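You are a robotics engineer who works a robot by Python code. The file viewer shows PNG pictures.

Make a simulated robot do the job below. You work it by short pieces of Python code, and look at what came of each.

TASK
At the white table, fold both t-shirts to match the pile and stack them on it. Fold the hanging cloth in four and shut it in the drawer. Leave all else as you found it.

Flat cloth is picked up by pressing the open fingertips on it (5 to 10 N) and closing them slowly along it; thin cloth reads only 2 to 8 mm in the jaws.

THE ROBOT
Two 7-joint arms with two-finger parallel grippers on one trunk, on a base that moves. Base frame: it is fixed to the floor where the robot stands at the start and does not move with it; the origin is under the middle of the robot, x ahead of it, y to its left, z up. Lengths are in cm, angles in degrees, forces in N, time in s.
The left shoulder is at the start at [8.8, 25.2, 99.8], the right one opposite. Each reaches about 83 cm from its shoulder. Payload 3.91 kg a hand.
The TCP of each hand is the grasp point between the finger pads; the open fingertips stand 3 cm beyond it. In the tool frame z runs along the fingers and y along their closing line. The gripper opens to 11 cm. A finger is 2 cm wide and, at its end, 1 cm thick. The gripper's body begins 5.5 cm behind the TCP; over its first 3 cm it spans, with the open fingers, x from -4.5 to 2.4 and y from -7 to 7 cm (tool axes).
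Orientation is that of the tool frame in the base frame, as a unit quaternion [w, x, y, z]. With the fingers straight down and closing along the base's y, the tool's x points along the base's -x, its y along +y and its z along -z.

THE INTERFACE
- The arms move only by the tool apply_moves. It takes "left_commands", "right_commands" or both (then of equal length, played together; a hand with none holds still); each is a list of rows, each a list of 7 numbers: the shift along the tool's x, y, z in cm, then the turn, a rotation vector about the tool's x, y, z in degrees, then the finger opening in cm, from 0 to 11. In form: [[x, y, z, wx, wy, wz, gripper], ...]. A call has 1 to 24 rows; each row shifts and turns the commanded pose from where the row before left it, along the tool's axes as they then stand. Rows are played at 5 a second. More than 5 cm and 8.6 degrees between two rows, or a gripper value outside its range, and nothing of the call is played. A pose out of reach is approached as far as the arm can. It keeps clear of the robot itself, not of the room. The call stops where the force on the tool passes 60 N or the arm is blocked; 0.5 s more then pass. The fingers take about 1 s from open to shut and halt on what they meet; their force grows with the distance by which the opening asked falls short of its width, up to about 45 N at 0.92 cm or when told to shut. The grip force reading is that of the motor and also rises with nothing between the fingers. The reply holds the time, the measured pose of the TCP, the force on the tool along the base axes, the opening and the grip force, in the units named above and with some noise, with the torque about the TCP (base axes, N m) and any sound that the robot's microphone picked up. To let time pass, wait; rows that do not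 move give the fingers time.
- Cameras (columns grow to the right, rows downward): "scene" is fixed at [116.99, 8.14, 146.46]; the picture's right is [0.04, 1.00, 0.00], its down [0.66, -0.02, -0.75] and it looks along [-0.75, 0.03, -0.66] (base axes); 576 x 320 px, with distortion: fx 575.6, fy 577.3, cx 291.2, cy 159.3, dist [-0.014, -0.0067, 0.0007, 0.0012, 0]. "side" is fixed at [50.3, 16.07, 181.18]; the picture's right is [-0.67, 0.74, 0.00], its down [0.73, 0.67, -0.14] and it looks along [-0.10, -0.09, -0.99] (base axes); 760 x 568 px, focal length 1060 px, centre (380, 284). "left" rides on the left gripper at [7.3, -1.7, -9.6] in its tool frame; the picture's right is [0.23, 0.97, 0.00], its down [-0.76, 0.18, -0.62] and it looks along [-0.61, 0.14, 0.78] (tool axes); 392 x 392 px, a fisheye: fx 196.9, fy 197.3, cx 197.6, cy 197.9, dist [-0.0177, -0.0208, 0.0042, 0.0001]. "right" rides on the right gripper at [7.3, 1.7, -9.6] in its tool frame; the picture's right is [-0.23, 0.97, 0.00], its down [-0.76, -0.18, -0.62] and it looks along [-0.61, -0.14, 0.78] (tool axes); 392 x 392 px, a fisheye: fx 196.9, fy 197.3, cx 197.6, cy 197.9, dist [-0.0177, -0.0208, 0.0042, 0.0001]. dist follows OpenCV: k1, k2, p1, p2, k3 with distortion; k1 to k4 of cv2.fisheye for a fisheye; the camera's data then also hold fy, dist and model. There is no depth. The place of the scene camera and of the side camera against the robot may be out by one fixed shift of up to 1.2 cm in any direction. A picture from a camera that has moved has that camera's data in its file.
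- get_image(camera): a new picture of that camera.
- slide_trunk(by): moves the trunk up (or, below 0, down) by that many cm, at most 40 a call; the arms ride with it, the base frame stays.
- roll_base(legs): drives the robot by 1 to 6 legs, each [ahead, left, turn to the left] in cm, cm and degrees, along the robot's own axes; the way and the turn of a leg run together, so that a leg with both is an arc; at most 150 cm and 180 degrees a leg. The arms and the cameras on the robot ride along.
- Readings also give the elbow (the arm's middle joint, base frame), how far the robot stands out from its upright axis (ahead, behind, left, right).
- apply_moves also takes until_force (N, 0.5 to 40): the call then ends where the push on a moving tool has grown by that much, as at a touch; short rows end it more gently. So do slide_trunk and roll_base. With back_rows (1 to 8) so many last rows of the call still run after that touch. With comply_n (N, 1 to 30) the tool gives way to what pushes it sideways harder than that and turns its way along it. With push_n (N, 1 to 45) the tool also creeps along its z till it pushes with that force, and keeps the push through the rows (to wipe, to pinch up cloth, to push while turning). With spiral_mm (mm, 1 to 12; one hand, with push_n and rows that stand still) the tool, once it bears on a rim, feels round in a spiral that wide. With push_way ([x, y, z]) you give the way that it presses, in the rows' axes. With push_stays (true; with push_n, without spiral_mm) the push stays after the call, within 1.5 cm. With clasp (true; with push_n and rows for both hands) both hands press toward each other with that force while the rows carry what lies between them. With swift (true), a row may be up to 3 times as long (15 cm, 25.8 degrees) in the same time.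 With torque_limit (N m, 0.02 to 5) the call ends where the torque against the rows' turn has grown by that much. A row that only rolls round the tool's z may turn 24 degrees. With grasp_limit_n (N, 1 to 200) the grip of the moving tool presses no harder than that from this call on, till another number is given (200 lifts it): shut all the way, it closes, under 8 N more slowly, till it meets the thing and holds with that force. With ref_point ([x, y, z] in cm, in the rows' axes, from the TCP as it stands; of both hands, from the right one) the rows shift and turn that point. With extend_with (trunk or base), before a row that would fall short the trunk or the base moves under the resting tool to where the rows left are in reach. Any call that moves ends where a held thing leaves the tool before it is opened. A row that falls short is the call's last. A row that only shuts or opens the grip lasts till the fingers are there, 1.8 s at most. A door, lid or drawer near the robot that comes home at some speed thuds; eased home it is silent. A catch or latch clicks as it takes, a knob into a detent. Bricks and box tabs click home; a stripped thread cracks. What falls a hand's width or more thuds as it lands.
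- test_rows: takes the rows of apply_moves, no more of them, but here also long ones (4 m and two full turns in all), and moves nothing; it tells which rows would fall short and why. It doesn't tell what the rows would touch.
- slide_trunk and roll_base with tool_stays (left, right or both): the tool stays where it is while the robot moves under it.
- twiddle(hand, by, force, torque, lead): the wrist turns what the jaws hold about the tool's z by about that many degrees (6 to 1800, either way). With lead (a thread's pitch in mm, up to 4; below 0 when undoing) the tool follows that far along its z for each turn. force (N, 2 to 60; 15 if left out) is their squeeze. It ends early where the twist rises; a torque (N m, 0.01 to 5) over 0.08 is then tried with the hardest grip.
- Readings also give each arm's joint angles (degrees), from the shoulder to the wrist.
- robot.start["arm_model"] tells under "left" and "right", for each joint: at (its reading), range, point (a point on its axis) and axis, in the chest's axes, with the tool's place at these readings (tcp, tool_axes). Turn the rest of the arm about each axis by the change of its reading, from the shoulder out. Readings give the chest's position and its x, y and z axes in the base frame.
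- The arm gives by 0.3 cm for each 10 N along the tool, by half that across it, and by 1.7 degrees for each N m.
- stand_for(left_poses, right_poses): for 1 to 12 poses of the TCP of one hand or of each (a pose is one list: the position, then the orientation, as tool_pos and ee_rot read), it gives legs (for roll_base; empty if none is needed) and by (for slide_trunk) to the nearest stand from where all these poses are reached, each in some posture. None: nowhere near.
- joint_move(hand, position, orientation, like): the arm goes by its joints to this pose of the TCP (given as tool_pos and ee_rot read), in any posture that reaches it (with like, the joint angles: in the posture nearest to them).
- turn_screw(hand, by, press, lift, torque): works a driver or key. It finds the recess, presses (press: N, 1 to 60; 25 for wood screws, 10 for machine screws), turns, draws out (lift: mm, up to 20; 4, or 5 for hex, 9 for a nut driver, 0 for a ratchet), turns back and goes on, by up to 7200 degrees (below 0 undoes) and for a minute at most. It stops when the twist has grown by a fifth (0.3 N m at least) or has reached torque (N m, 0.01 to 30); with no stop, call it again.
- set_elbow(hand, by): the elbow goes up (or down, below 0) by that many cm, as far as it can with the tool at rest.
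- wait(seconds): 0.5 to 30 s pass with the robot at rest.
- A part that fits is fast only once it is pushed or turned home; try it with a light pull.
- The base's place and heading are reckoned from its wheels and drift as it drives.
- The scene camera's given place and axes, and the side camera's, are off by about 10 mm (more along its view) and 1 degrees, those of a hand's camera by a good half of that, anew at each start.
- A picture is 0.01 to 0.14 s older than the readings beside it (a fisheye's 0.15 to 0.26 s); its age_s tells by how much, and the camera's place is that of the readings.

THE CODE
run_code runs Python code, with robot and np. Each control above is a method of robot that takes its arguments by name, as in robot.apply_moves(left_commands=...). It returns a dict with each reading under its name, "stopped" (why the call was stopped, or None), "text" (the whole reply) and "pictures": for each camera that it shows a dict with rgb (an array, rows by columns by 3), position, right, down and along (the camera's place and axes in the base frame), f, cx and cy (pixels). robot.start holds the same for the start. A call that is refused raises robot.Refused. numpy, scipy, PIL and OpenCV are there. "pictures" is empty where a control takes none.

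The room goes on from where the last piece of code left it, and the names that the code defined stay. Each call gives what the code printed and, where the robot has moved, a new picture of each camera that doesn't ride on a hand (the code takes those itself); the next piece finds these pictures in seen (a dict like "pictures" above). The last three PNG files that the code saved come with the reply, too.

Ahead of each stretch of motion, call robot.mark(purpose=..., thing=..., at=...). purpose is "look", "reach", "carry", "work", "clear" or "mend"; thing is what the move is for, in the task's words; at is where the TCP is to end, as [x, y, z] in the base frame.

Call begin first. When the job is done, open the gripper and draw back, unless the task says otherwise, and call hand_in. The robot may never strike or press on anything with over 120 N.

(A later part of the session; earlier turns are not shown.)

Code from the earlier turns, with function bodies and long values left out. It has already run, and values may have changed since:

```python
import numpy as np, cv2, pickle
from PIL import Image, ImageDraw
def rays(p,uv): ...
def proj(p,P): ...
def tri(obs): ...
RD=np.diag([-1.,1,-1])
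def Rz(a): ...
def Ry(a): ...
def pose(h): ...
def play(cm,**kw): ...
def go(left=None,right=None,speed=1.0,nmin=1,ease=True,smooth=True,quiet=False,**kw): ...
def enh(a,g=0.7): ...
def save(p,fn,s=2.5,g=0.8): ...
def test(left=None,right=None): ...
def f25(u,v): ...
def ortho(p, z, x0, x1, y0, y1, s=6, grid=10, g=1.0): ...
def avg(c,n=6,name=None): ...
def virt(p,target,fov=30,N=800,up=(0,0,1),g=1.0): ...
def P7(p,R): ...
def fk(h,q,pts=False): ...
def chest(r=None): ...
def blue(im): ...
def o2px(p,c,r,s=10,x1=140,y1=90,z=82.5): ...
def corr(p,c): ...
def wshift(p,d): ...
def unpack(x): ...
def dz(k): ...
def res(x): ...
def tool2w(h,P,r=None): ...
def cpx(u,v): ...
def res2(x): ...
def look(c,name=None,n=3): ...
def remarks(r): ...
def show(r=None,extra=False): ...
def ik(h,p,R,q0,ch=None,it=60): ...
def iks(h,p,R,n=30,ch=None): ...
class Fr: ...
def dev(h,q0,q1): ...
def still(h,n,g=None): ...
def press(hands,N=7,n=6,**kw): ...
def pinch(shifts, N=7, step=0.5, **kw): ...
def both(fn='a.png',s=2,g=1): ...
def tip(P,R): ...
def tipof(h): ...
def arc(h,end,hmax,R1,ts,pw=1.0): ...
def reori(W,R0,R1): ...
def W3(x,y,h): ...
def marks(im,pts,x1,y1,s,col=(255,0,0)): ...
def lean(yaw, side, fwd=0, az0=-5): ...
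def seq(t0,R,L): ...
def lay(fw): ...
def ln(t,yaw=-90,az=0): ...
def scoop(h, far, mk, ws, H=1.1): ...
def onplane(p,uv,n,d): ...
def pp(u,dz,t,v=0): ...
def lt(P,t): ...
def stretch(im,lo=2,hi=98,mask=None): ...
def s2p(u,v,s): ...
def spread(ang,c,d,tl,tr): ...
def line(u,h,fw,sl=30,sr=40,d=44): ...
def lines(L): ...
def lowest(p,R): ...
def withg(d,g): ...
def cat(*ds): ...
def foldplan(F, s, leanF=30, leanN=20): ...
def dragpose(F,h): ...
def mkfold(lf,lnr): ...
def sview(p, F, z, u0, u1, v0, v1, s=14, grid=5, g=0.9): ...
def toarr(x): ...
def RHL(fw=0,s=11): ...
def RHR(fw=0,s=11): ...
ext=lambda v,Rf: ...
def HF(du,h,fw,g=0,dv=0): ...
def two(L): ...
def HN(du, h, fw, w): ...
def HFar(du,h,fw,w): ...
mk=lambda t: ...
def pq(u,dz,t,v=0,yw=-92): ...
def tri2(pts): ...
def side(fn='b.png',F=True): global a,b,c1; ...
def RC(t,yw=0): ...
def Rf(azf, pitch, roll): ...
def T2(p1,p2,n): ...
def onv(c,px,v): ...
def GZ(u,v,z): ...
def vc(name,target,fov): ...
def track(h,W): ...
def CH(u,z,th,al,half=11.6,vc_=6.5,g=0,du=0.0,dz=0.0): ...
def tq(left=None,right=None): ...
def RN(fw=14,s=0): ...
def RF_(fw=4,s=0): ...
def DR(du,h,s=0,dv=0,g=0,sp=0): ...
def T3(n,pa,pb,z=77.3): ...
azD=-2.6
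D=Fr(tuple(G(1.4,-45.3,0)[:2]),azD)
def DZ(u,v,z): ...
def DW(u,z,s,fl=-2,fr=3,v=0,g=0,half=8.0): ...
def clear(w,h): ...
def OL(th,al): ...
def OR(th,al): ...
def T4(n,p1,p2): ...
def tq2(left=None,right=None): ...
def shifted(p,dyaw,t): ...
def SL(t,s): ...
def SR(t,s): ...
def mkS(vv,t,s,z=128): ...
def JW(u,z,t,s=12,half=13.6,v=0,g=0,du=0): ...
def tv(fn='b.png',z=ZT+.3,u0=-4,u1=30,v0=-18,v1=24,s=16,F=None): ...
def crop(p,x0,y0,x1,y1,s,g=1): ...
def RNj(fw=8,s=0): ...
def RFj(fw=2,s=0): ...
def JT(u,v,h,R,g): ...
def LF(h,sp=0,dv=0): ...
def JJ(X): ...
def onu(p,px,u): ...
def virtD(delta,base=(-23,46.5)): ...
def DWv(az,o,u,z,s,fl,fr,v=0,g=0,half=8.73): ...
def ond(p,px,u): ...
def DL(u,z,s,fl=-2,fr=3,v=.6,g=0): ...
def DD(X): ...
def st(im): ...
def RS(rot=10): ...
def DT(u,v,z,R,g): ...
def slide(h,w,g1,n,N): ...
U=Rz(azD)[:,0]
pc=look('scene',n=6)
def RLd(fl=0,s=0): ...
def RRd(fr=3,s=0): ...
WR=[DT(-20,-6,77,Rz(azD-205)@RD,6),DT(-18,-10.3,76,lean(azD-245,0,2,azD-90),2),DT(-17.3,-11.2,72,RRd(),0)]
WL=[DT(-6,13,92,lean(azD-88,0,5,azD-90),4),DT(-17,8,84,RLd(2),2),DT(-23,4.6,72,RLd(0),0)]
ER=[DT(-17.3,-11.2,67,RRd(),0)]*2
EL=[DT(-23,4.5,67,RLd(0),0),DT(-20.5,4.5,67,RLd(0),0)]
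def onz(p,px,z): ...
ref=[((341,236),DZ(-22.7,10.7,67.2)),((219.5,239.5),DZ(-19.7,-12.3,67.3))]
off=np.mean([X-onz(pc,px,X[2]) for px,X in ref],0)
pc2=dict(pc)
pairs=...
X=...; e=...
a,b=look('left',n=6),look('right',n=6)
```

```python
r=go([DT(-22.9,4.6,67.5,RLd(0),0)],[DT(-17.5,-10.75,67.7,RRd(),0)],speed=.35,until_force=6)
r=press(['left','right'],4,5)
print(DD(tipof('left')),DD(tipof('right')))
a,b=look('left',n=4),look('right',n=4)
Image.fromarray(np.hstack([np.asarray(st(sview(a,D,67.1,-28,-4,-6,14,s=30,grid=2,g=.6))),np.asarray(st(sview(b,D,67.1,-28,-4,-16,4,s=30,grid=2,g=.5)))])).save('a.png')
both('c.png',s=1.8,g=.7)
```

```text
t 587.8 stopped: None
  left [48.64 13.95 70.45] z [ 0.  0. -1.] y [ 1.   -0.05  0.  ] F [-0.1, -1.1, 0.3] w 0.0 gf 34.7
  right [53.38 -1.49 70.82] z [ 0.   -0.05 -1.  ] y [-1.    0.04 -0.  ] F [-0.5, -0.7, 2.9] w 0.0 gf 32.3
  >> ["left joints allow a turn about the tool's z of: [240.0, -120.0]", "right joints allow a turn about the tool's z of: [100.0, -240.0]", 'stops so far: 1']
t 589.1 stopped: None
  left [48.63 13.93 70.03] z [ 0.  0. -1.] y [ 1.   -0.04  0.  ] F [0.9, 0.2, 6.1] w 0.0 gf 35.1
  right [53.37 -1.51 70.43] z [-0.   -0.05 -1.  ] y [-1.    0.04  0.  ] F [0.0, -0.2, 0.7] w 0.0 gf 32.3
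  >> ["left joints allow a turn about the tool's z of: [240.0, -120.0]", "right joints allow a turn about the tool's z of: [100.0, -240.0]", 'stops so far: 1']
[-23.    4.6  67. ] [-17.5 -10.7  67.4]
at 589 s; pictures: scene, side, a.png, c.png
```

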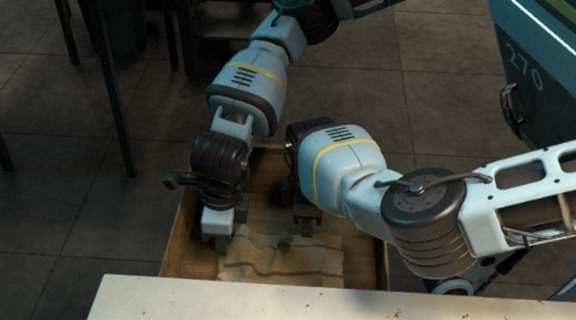

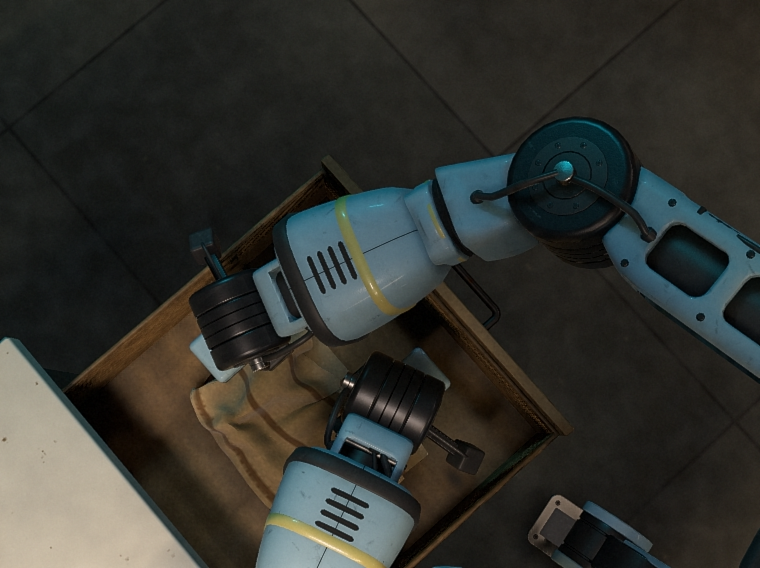

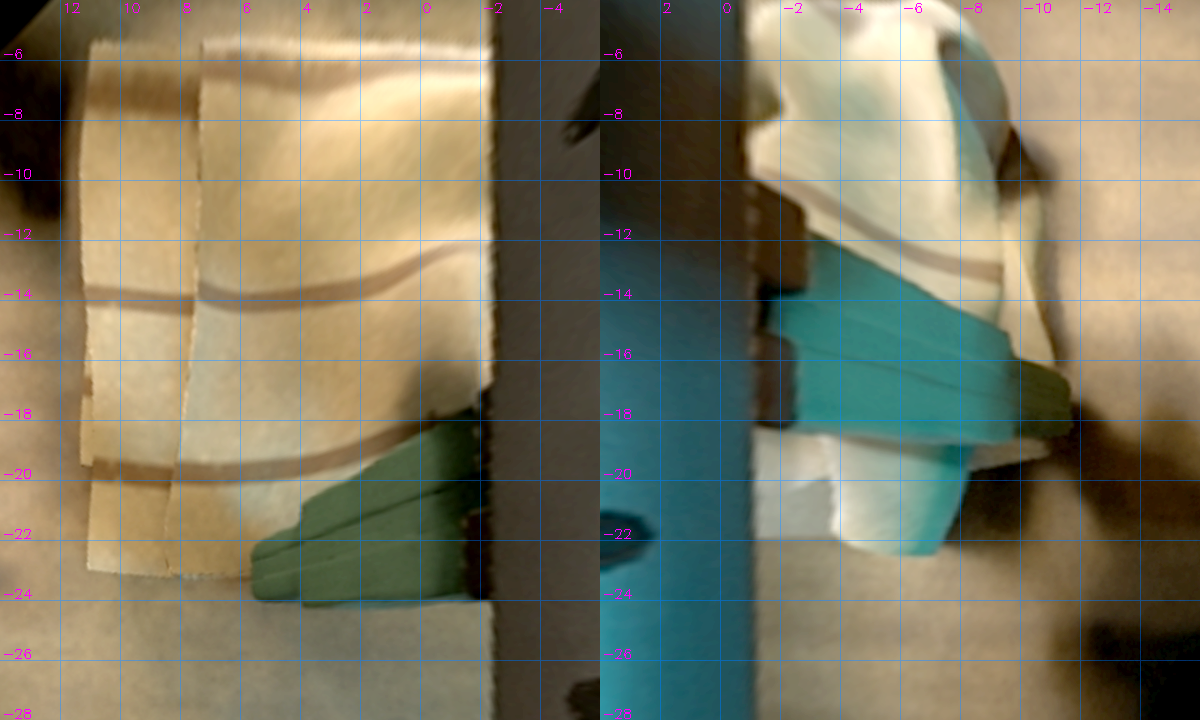

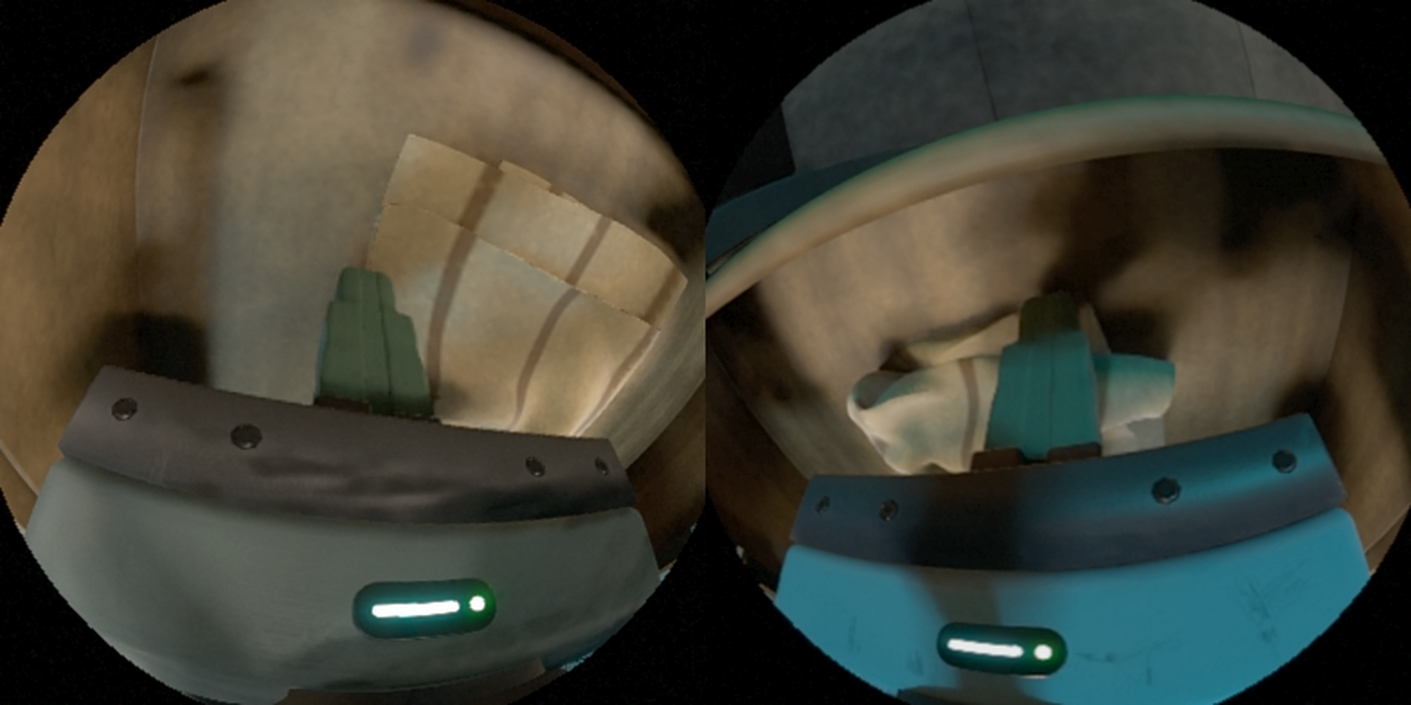

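```python
d=pose('left')[1].T@(2.6*U)/6
robot.mark(purpose='work',thing='hanging cloth',at=[float(x) for x in pose('left')[0]+2.6*U])
r=play({'left_commands':still('left',3)+[[*map(float,d),0,0,0,0.]]*6,'right_commands':still('right',9)},push_n=4); show(r)
print(DD(tipof('left')),DD(tipof('right')))
a,b=look('left',n=4),look('right',n=4)
Image.fromarray(np.hstack([np.asarray(st(sview(a,D,67.1,-26,-2,-6,14,s=30,grid=2,g=.6))),np.asarray(st(sview(b,D,67.1,-26,-2,-16,4,s=30,grid=2,g=.5)))])).save('a.png')
both('c.png',s=1.8,g=.7)
```

```text
t 591.3 stopped: None
  left [51.18 13.79 70.05] z [-0.  0. -1.] y [ 1.   -0.05 -0.  ] F [-0.6, -0.8, 2.6] w 0.0 gf 34.7
  right [53.39 -1.49 70.29] z [-0.   -0.05 -1.  ] y [-1.    0.04  0.  ] F [-0.6, -0.3, 3.3] w 0.0 gf 32.5
  >> ["left joints allow a turn about the tool's z of: [240.0, -130.0]", "right joints allow a turn about the tool's z of: [100.0, -240.0]", 'stops so far: 1']
[-20.4   4.6  67.1] [-17.5 -10.7  67.3]
at 591 s; pictures: scene, side, a.png, c.png
```

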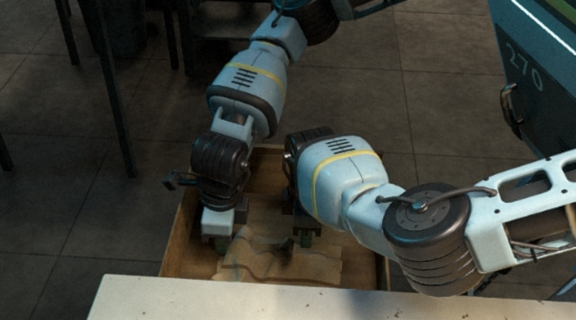

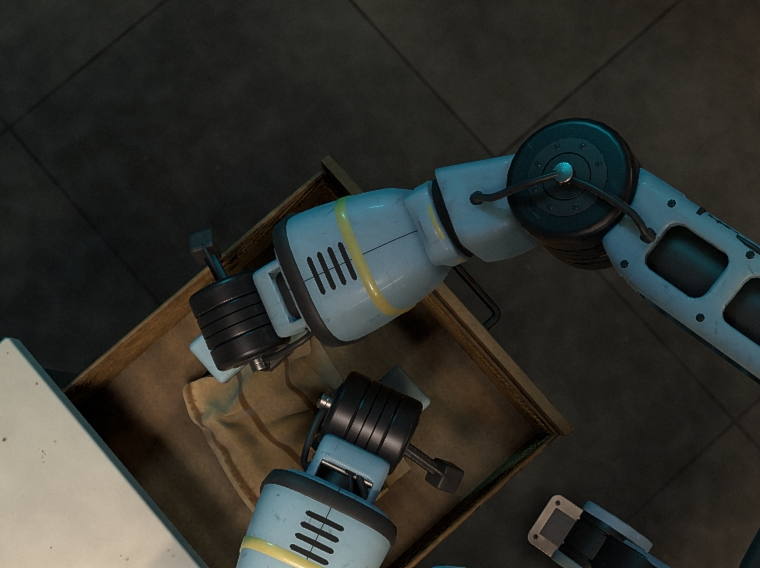

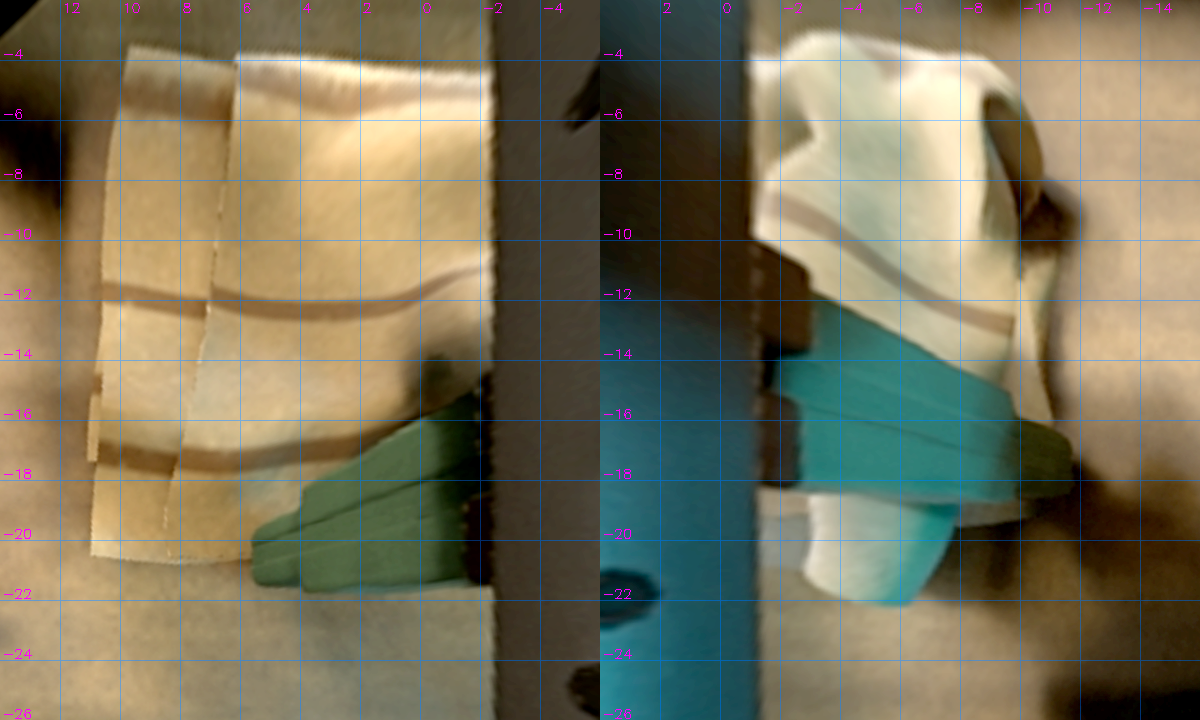

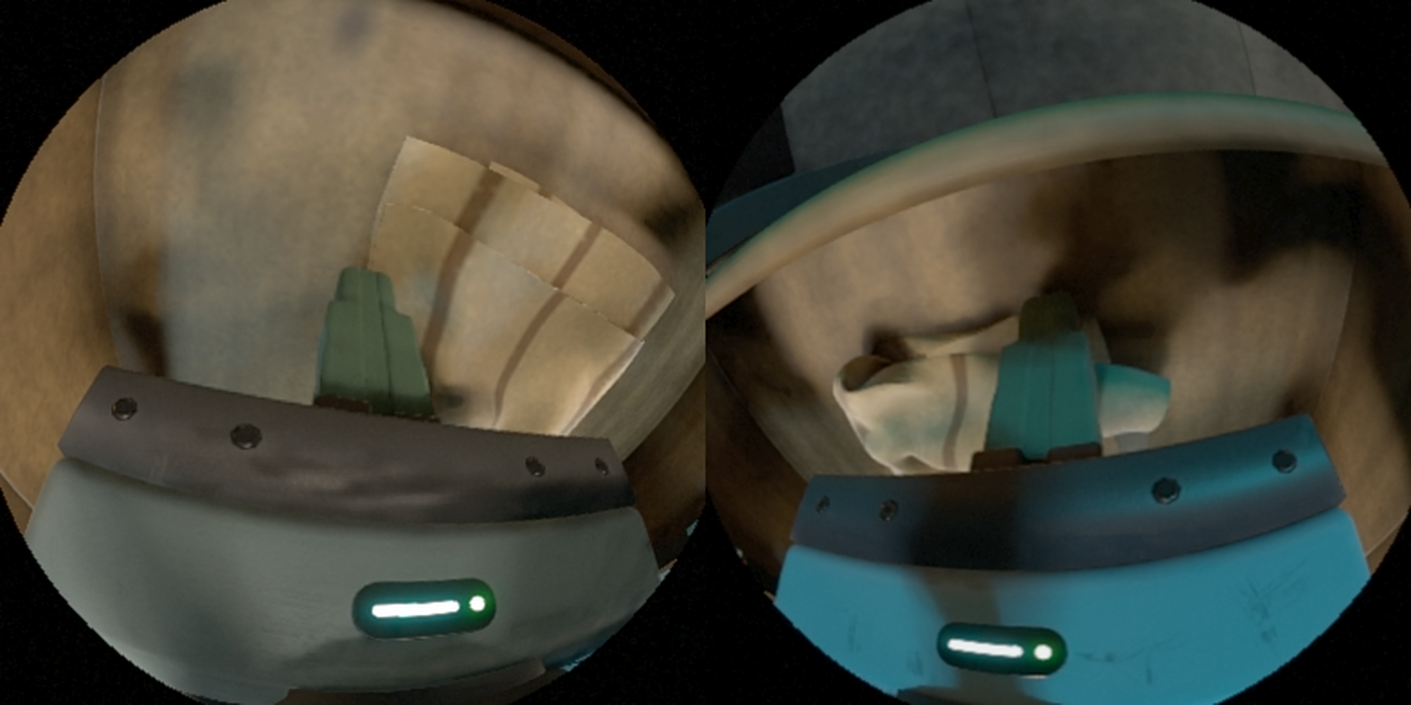

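```python
def RP(pitch=-30,yaw=-10): return Rf(azD+yaw,pitch,0)
WL=[DT(-20.4,4.7,72,RLd(0),0),DT(-17,8,83,RLd(2),1.5),DT(-8,13,91,lean(azD-88,0,5,azD-90),4),DT(0,14,94,lean(azD-85,0,8,azD-85),5),DT(0,14,94,lean(azD-85,0,8,azD-85),5)]
for pit,yw in ((-30,-10),(-35,-20),(-40,-10)):
    WR=[DT(-17.5,-10.9,72.5,RRd(),0),DT(-22,-10,82,lean(azD-255,0,2,azD-90),0),DT(-33,-6,85,Ry(0)@lean(azD-215,12,0,azD-90),0),DT(-43,-2,81,Rf(azD+yw-5,-55,0),0),DT(-44,0,73,RP(pit,yw),0)]
    ER=[DT(-37,0,70,RP(pit,yw),0),DT(-20,0,70,RP(pit,yw),0),DT(0,0,70,RP(pit,yw),0)]
    print(pit,yw,tq2(WL+WL[-1:]*3,WR+ER)); track('right',WR+ER)
```

```text
-30 -10 every row is in reach
   [98, 21, -96, 74, -107, 73, 74] 0.0 [27, 12, 104]
   [106, 32, -94, 90, -101, 81, 62] 0.002 [21, 11, 109]
   [106, 59, -92, 112, -94, 71, 15] 0.0 [6, 18, 111]
   [93, 88, -96, 121, -85, 34, -36] 0.0 [-3, 32, 113]
   [68, 81, -95, 99, 3, 32, -137] 0.0 [-2, 30, 108]
   [67, 72, -94, 99, 5, 23, -140] 0.001 [0, 27, 104]
   [72, 52, -95, 101, 6, 1, -136] 0.0 [9, 21, 98]
   [78, 21, -97, 83, 11, -11, -133] 0.0 [25, 17, 94]
-35 -20 every row is in reach
   [98, 21, -96, 74, -107, 73, 74] 0.0 [27, 12, 104]
   [106, 32, -94, 90, -101, 81, 62] 0.002 [21, 11, 109]
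   [106, 59, -92, 112, -94, 71, 15] 0.0 [6, 18, 111]
   [92, 89, -97, 125, -101, 31, -13] 0.002 [-4, 32, 113]
   [60, 84, -87, 108, 10, 17, -140] 0.002 [-3, 32, 109]
   [57, 74, -83, 108, 14, 7, -145] 0.002 [-1, 29, 104]
   [61, 51, -82, 108, 14, -16, -144] 0.0 [8, 24, 96]
   [67, 19, -82, 88, 15, -29, -144] 0.0 [25, 20, 90]
-40 -10 every row is in reach
   [98, 21, -96, 74, -107, 73, 74] 0.0 [27, 12, 104]
   [106, 32, -94, 90, -101, 81, 62] 0.002 [21, 11, 109]
   [106, 59, -92, 112, -94, 71, 15] 0.0 [6, 18, 111]
   [93, 88, -96, 121, -85, 34, -36] 0.0 [-3, 32, 113]
   [74, 83, -97, 106, -23, 23, -111] 0.001 [-3, 30, 109]
   [76, 73, -101, 105, -27, 13, -105] 0.002 [0, 27, 106]
   [98, 46, -124, 105, -25, -10, -89] 0.0 [12, 15, 105]
   [102, 11, -127, 85, -8, -15, -83] 0.0 [32, 12, 104]
at 591 s; pictures: scene, side
```

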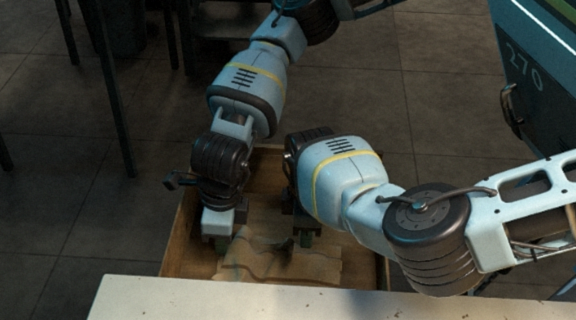

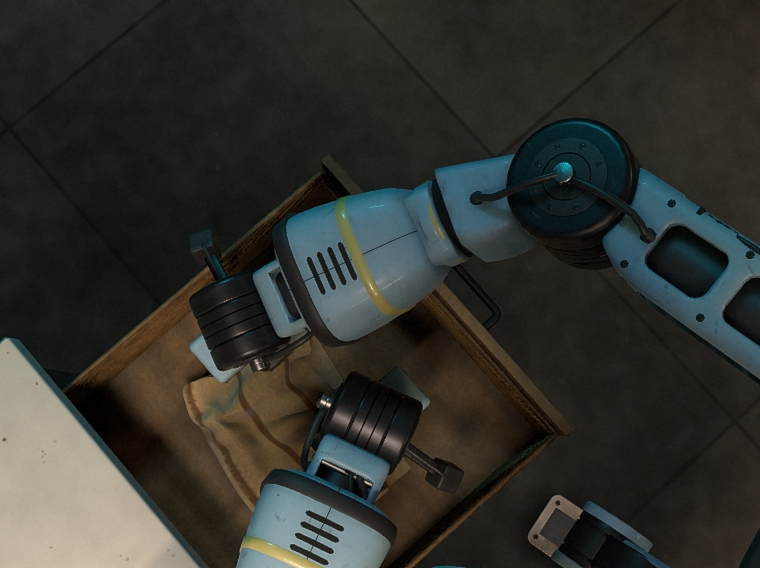

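```python
def edge_margin(w):
    p,R=w[:2]; cy=1.7
    S=[(x,cy+y,z) for x in(5,9.8) for y in(-2.6,2.6) for z in(-7.3,-12.5)]+[(x,y,z) for x in(-4.5,2.4) for y in(-7,7) for z in(-5.5,-8.5,-13)]+[(x,y,z) for x in(-1.2,1.2) for y in(-2,2) for z in(0,-3,-5.5)]
    X=np.array(S)@R.T+p; uv=np.array([D.inv(x) for x in X]); m=(X[:,2]>76)&(X[:,2]<86)
    return round(float(uv[m,0].max()),1)
for pit,yw,ro in ((-30,10,90),(-35,15,90),(-45,5,90),(-45,15,90),(-40,10,60),(-40,15,0),(-25,-25,90)):
    R=Rf(azD+yw,pit,ro)
    WR=[DT(-22,-10,82,lean(azD-270,8,2,azD-90),0),DT(-42,-2,82,Rf(azD+yw,-60,ro),0),DT(-43,0,73,R,0),DT(-37,0,70,R,0),DT(-20,0,70,R,0),DT(-3,0,70,R,0)]
    print(pit,yw,ro,'cam',np.round(R[:,0],2),'edge',edge_margin(WR[-1]),tq2(None,[DT(-17.5,-10.9,72.5,RRd(),0)]+WR)[:110]); track('right',WR)
```

```text
-30 10 90 cam [ 0.13 -0.99  0.  ] edge -6.4 right hand would fall short: row 7 (row 7: the arm would meet the other arm; short by 5.7 cm and 0.0 degrees; 
   [103, 37, -90, 94, -101, 75, 75] 0.0 [18, 12, 108]
   [91, 81, -86, 114, -75, 54, 29] 0.001 [-2, 28, 111]
   [67, 74, -86, 88, -22, 52, -33] 0.0 [0, 28, 105]
   [67, 66, -87, 87, -24, 45, -31] 0.001 [2, 26, 102]
   [77, 48, -94, 89, -33, 27, -13] 0.0 [11, 19, 99]
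   [84, 23, -101, 74, -34, 19, -2] 0.0 [25, 15, 97]
-35 15 90 cam [ 0.21 -0.98  0.  ] edge -5.2 right hand would fall short: row 7 (row 7: the arm would meet the other arm; short by 4.9 cm and 0.0 degrees; 
   [103, 37, -90, 94, -101, 75, 75] 0.0 [18, 12, 108]
   [91, 80, -86, 112, -74, 57, 24] 0.001 [-1, 27, 111]
   [71, 73, -86, 89, -32, 53, -26] 0.0 [0, 27, 106]
   [71, 65, -88, 88, -35, 46, -23] 0.001 [3, 25, 103]
   [80, 47, -95, 89, -45, 31, -2] 0.0 [11, 18, 99]
   [86, 21, -100, 72, -48, 25, 10] 0.0 [26, 15, 98]
-45 5 90 cam [ 0.04 -1.    0.  ] edge -3.8 right hand would fall short: row 7 (row 7: the arm would meet the other arm; short by 13.3 cm and 0.0 degrees;
   [103, 37, -90, 94, -101, 75, 75] 0.0 [18, 12, 108]
   [90, 82, -86, 116, -78, 52, 35] 0.001 [-2, 29, 111]
   [74, 79, -90, 102, -46, 37, -6] 0.001 [-1, 29, 108]
   [75, 70, -93, 100, -53, 30, 2] 0.002 [1, 26, 105]
   [91, 47, -109, 99, -80, 17, 44] 0.001 [12, 17, 103]
   [95, 20, -112, 82, -91, 16, 69] 0.001 [27, 13, 102]
-45 15 90 cam [ 0.21 -0.98  0.  ] edge -3.4 right hand would fall short: row 7 (row 7: the arm would meet the other arm; short by 0.7 cm and 0.0 degrees; 
   [103, 37, -90, 94, -101, 75, 75] 0.0 [18, 12, 108]
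   [91, 80, -86, 112, -74, 57, 24] 0.001 [-1, 27, 111]
   [75, 76, -88, 97, -48, 47, -11] 0.0 [-1, 27, 107]
   [76, 67, -90, 95, -52, 41, -5] 0.001 [2, 24, 104]
   [85, 46, -99, 94, -69, 30, 23] 0.0 [12, 17, 101]
   [89, 20, -101, 76, -73, 28, 37] 0.0 [27, 14, 99]
-40 10 60 cam [ 0.43 -0.82  0.38] edge -5.1 right hand would fall short: row 7 (row 7: the arm would meet the other arm; short by 6.8 cm and 0.0 degrees; 
   [103, 37, -90, 94, -101, 75, 75] 0.0 [18, 12, 108]
   [92, 81, -87, 114, -75, 54, -1] 0.001 [-2, 28, 111]
   [73, 77, -89, 96, -37, 44, -48] 0.0 [-1, 28, 107]
   [73, 68, -91, 95, -41, 37, -43] 0.001 [2, 25, 104]
   [86, 47, -103, 95, -56, 22, -16] 0.0 [11, 17, 101]
   [93, 20, -110, 78, -58, 16, 0] 0.0 [26, 13, 101]
-40 15 0 cam [0.63 0.14 0.77] edge -3.4 every row is in reach
   [103, 37, -90, 94, -101, 75, 75] 0.0 [18, 12, 108]
   [95, 80, -90, 112, -73, 57, -67] 0.001 [-1, 27, 111]
   [76, 75, -91, 93, -38, 49, -110] 0.0 [0, 27, 107]
   [76, 66, -93, 92, -41, 42, -106] 0.001 [3, 24, 104]
   [86, 46, -101, 91, -53, 28, -82] 0.0 [12, 17, 101]
   [90, 20, -105, 74, -55, 24, -69] 0.0 [27, 13, 100]
-25 -25 90 cam [-0.46 -0.89  0.  ] edge -5.4 right hand would fall short: row 7 (row 7: the arm would meet the other arm; short by 11.3 cm and 0.0 degrees;
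   [103, 37, -90, 94, -101, 75, 75] 0.0 [18, 12, 108]
   [89, 87, -89, 127, -104, 40, 83] 0.001 [-3, 31, 112]
   [2, 73, -24, 106, 0, 21, -46] 0.001 [-3, 38, 103]
   [16, 64, -38, 104, -8, 14, -42] 0.0 [-1, 36, 98]
   [43, 48, -64, 106, -11, -9, -39] 0.0 [8, 30, 91]
   [55, 23, -72, 91, -8, -21, -42] 0.0 [22, 25, 87]
at 591 s; pictures: scene, side
```

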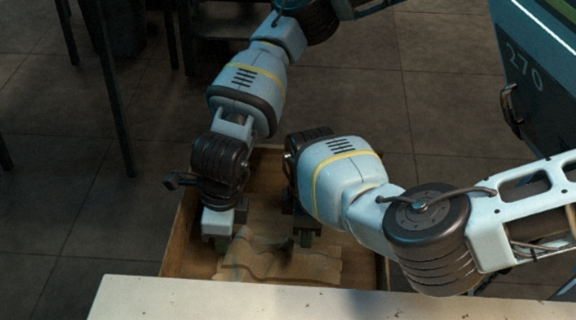

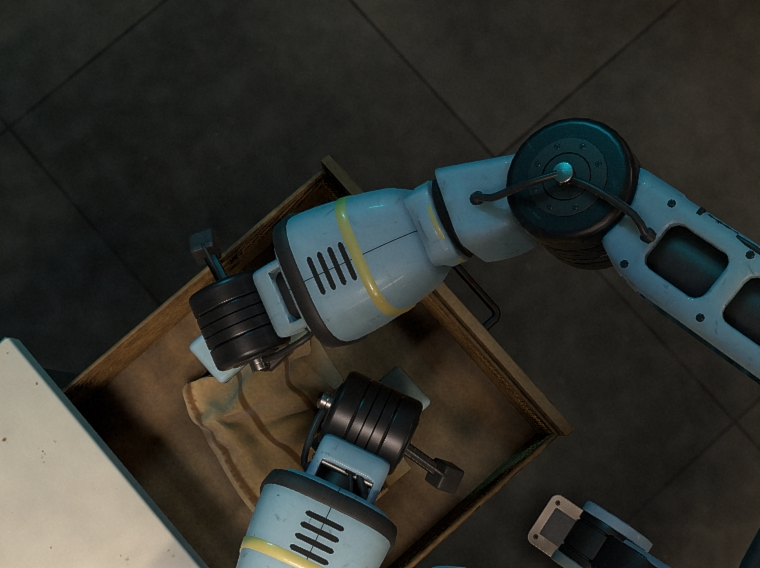

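```python
RPp=Rf(azD+10,-30,90)
WR=[DT(-17.5,-11.1,72.5,RRd(),0),DT(-21,-10.5,82,lean(azD-270,5,2,azD-90),0),DT(-32,-7,84,Rf(azD+5,-72,90),0),DT(-42,-2,81,Rf(azD+10,-52,90),0),DT(-43,0,73,RPp,0)]
WL=[DT(-20.5,4.7,72.5,RLd(0),0),DT(-18,8,83,RLd(2),1.5),DT(-11,12,90,lean(azD-88,0,5,azD-90),3.5),DT(-3,14,94,lean(azD-86,0,7,azD-86),5),DT(2,15,95,lean(azD-85,0,8,azD-85),6)]
s_=tq2(WL+WL[-1:]*2,WR+[DT(-37,0,70,RPp,0),DT(1,0,70,RPp,0)]); print(s_)
if 'every row' in s_:
    robot.mark(purpose='reach',thing='drawer',at=[float(x) for x in DT(-37.5,0,70,RPp,0)[0]])
    r=go(WL,WR,speed=.7)
    a,b=both('c.png',s=1.8,g=.7); ps=look('side',n=6)
    st(crop(ps,150,290,460,568,4,.6)).save('b.png')
    print(DD(tipof('left')),DD(tipof('right')))
```

```text
every row is in reach
t 595.5 stopped: None
  left [73.96 23.5  97.91] z [ 0.   -0.13 -0.99] y [ 1.    0.04 -0.  ] F [-0.3, -0.9, 0.3] w 5.89 gf 0.1
  right [25.76  9.84 74.32] z [ 0.86  0.11 -0.5 ] y [-0.49 -0.07 -0.87] F [0.9, -1.5, 1.9] w 0.0 gf 32.4
  >> ["left joints allow a turn about the tool's z of: [250.0, -90.0]", "right joints allow a turn about the tool's z of: [230.0, -150.0]", 'stops so far: 1']
[ 1.9 14.9 94.9] [-43.1  -0.1  72.8]
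at 595 s; pictures: scene, side, c.png, b.png
```

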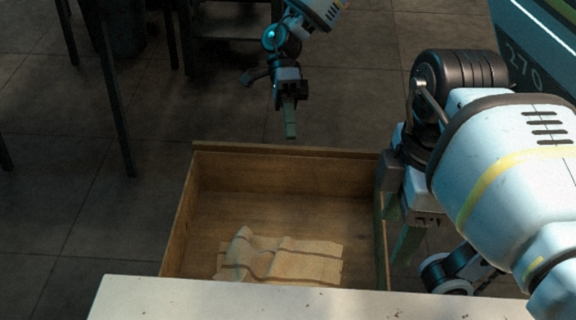

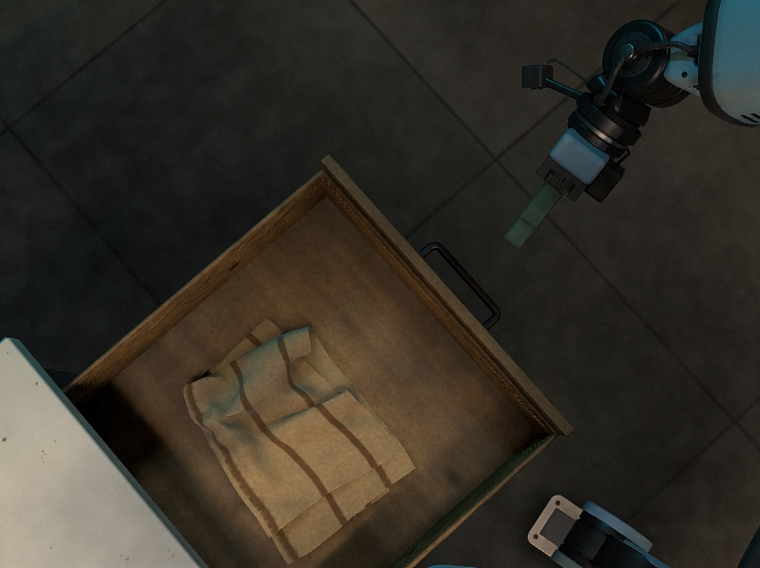

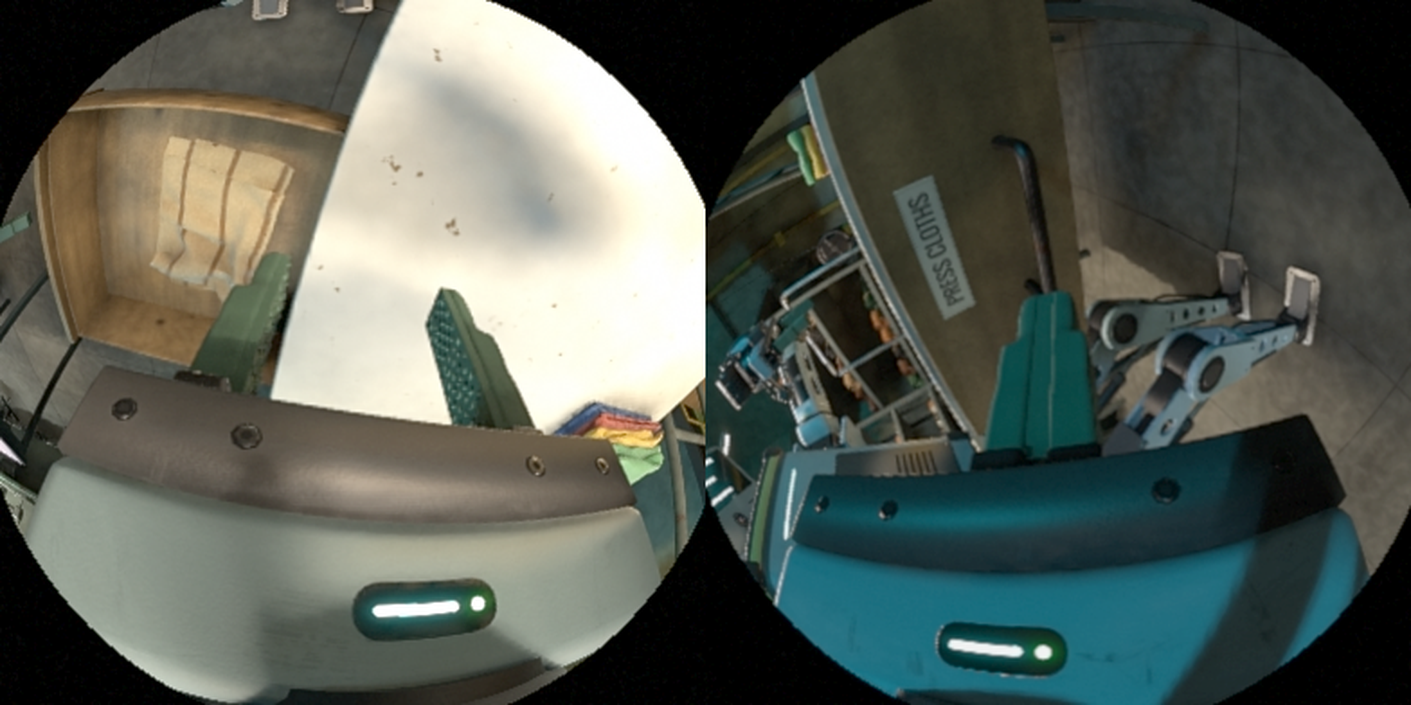

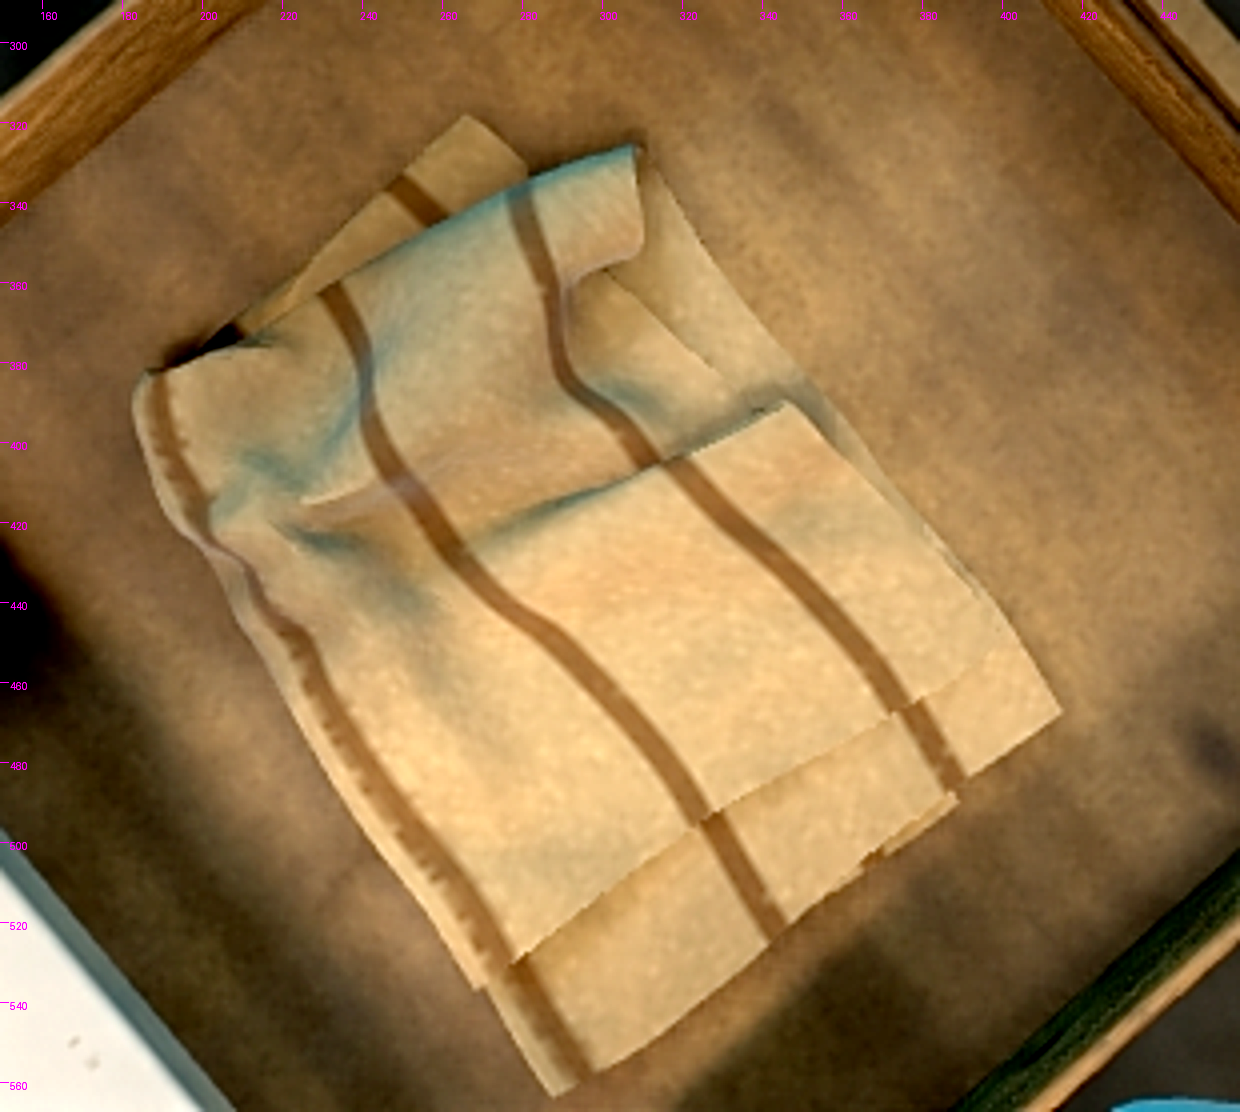

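```python
T=tipof('right'); X0=onz(ps,(512.5,243.5),T[2]); off=T-X0; print('side offset',off)
ps2=dict(ps); ps2['position']=np.array(ps['position'])+off
X,e=tri([(b,(175,80)),(ps2,(435,244))]); print('far corner',DD(X),e)
def onplane_u(p,px,u):
    d=rays(p,np.array(px,float))[0]; o=np.array(p['position']); return o+d*(u-D.inv(o)[0])/(d@U)
for z in (68.5,69.5,70.5): print(z,DD(onz(ps2,(466,277),z)),DD(onz(ps2,(494,309),z)),DD(onz(ps2,(440,248),z)))
for u in (-38,-37.3,-36.5): print(u,[DD(onplane_u(b,px,u)).tolist() for px in ((178,92),(184,122),(189,155))])
crop(b,90,50,240,200,6,.5).save('a.png')
```

```text
side offset [ 1.47 -3.14  0.  ]
far corner [-37.7  -5.9  70.4] [0.04, 0.04]
68.5 [-37.8  -1.2  68.5] [-37.5   3.3  68.5] [-38.1  -5.4  68.5]
69.5 [-37.7  -1.2  69.5] [-37.3   3.3  69.5] [-37.9  -5.3  69.5]
70.5 [-37.5  -1.1  70.5] [-37.2   3.3  70.5] [-37.8  -5.2  70.5]
-38 [[-38.0, -4.8, 70.4], [-38.0, -1.9, 70.4], [-38.0, 1.8, 70.5]]
-37.3 [[-37.3, -4.6, 70.1], [-37.3, -1.5, 70.1], [-37.3, 2.3, 70.2]]
-36.5 [[-36.5, -4.3, 69.8], [-36.5, -1.1, 69.8], [-36.5, 2.9, 69.9]]
at 595 s; pictures: a.png
```

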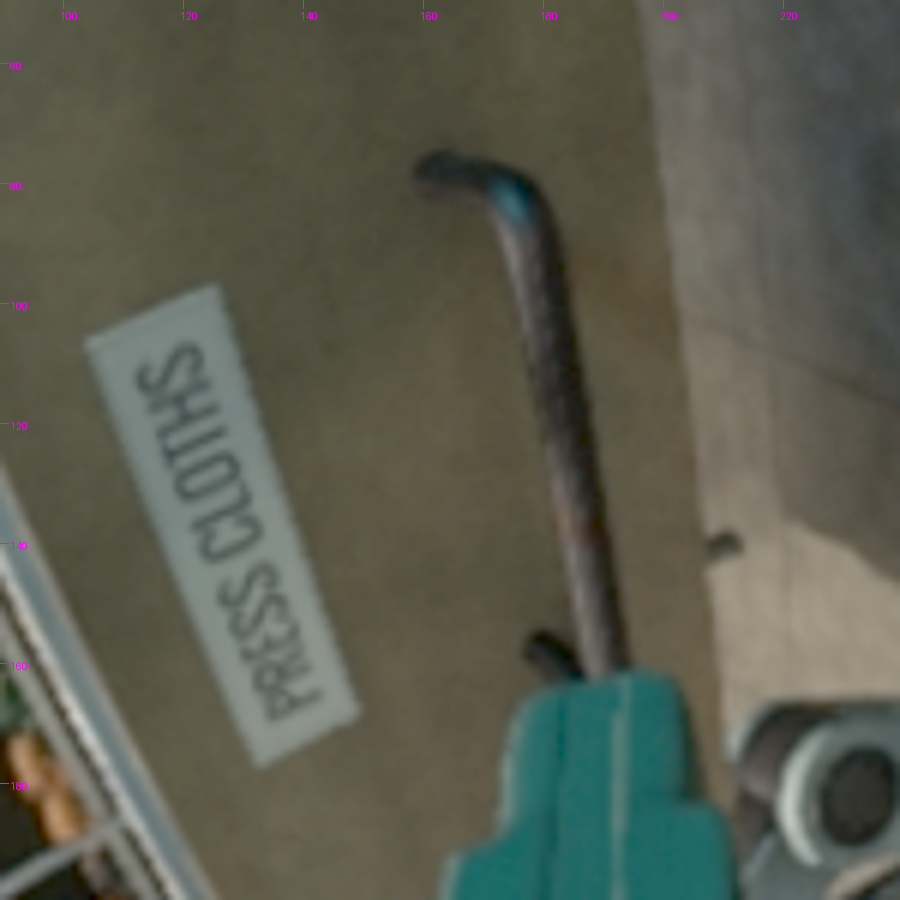

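```python
r=go(None,[DT(-39.8,-.5,70.5,RPp,0),DT(-36.5,-.6,70.4,RPp,0)],speed=.3,until_force=3.5)
print(DD(tipof('right')))
a,b=both('c.png',s=1.8,g=.6)
```

```text
t 598.7 stopped: stopped in row 5 (right hand): the force on the tool changed by as much as was asked; the commanded pose now lies on the row's line, as far along as the tool got
  left [73.97 23.5  97.91] z [ 0.01 -0.13 -0.99] y [1.   0.04 0.  ] F [0.0, -0.7, 0.0] w 5.89 gf 0.0
  right [30.77  9.1  71.88] z [ 0.86  0.11 -0.5 ] y [-0.5  -0.06 -0.87] F [0.2, -1.5, 2.0] w 0.0 gf 32.2
  >> ["right joints allow a turn about the tool's z of: [230.0, -160.0]", 'stops so far: 1', "stopped in row 5 (right hand): the force on the tool changed by as much as was asked; the commanded pose now lies on the row's line, as far along as the tool got"]
[-38.   -0.6  70.4]
at 599 s; pictures: scene, side, c.png
```

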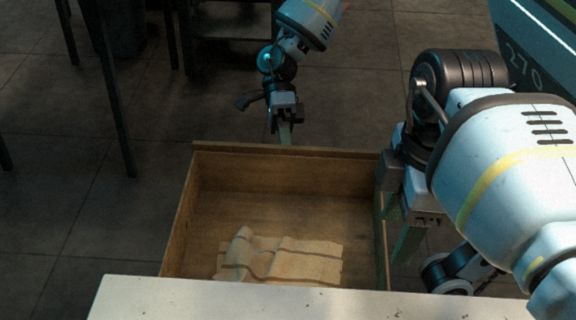

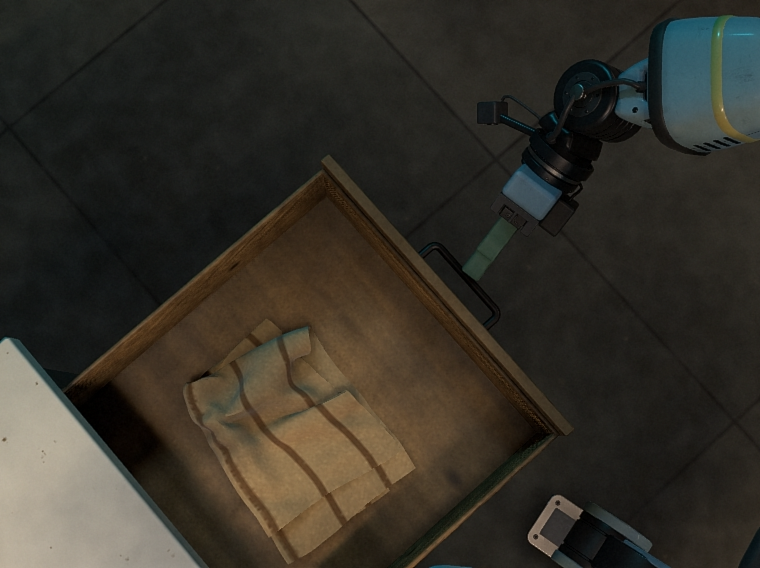

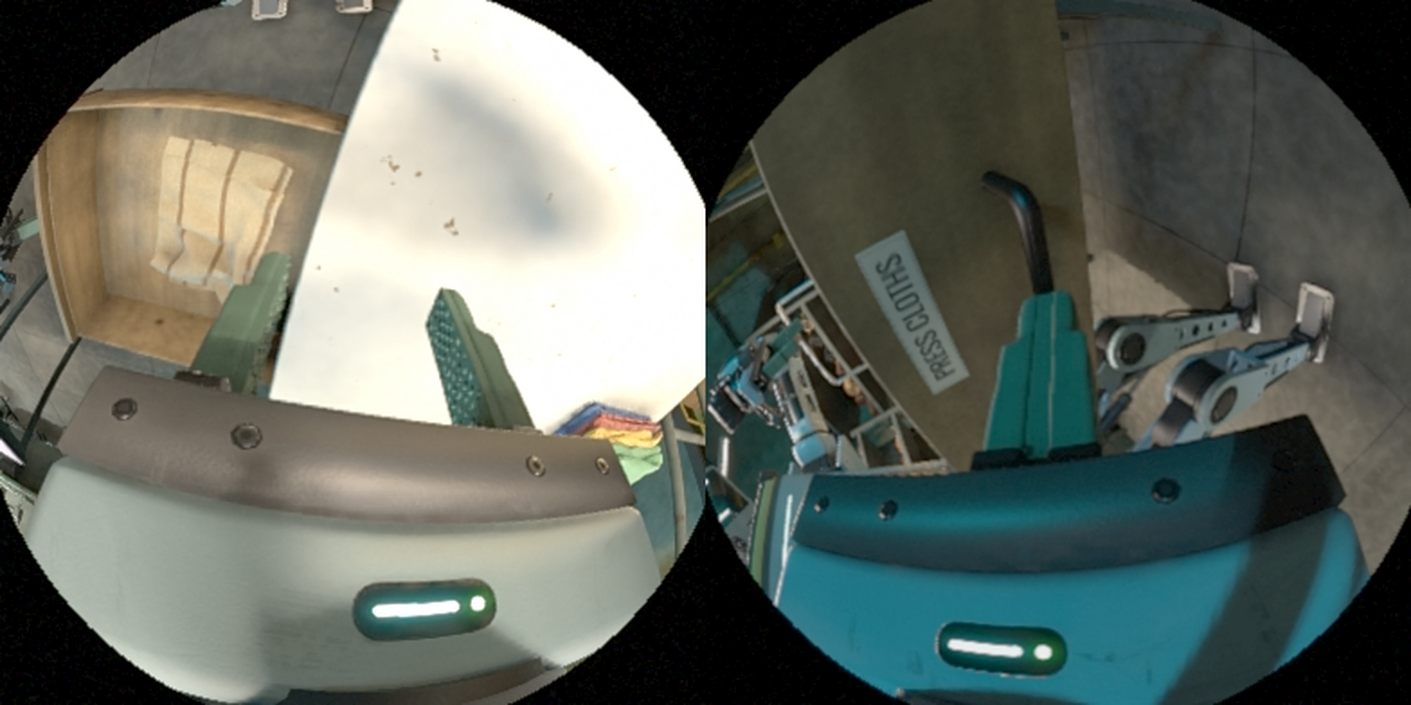

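```python
robot.mark(purpose='work',thing='drawer',at=[float(x) for x in DT(-3,-.6,70.4,RPp,0)[0]])
r=go(None,[DT(-12,-.6,70.4,RPp,0)],speed=.4)
print(DD(tipof('right')))
a,b=both('c.png',s=1.8,g=.6)
```

```text
t 602.0 stopped: None
  left [73.89 23.51 97.95] z [ 0.01 -0.13 -0.99] y [1.   0.04 0.  ] F [-0.2, -0.6, 0.5] w 5.89 gf 0.0
  right [56.24  7.87 71.98] z [ 0.86  0.12 -0.5 ] y [-0.5  -0.06 -0.86] F [-9.3, 0.4, 6.5] w 0.0 gf 32.4
  >> ["right joints allow a turn about the tool's z of: [240.0, -190.0]", 'stops so far: 1']
[-12.5  -0.6  70.5]
at 602 s; pictures: scene, side, c.png
```

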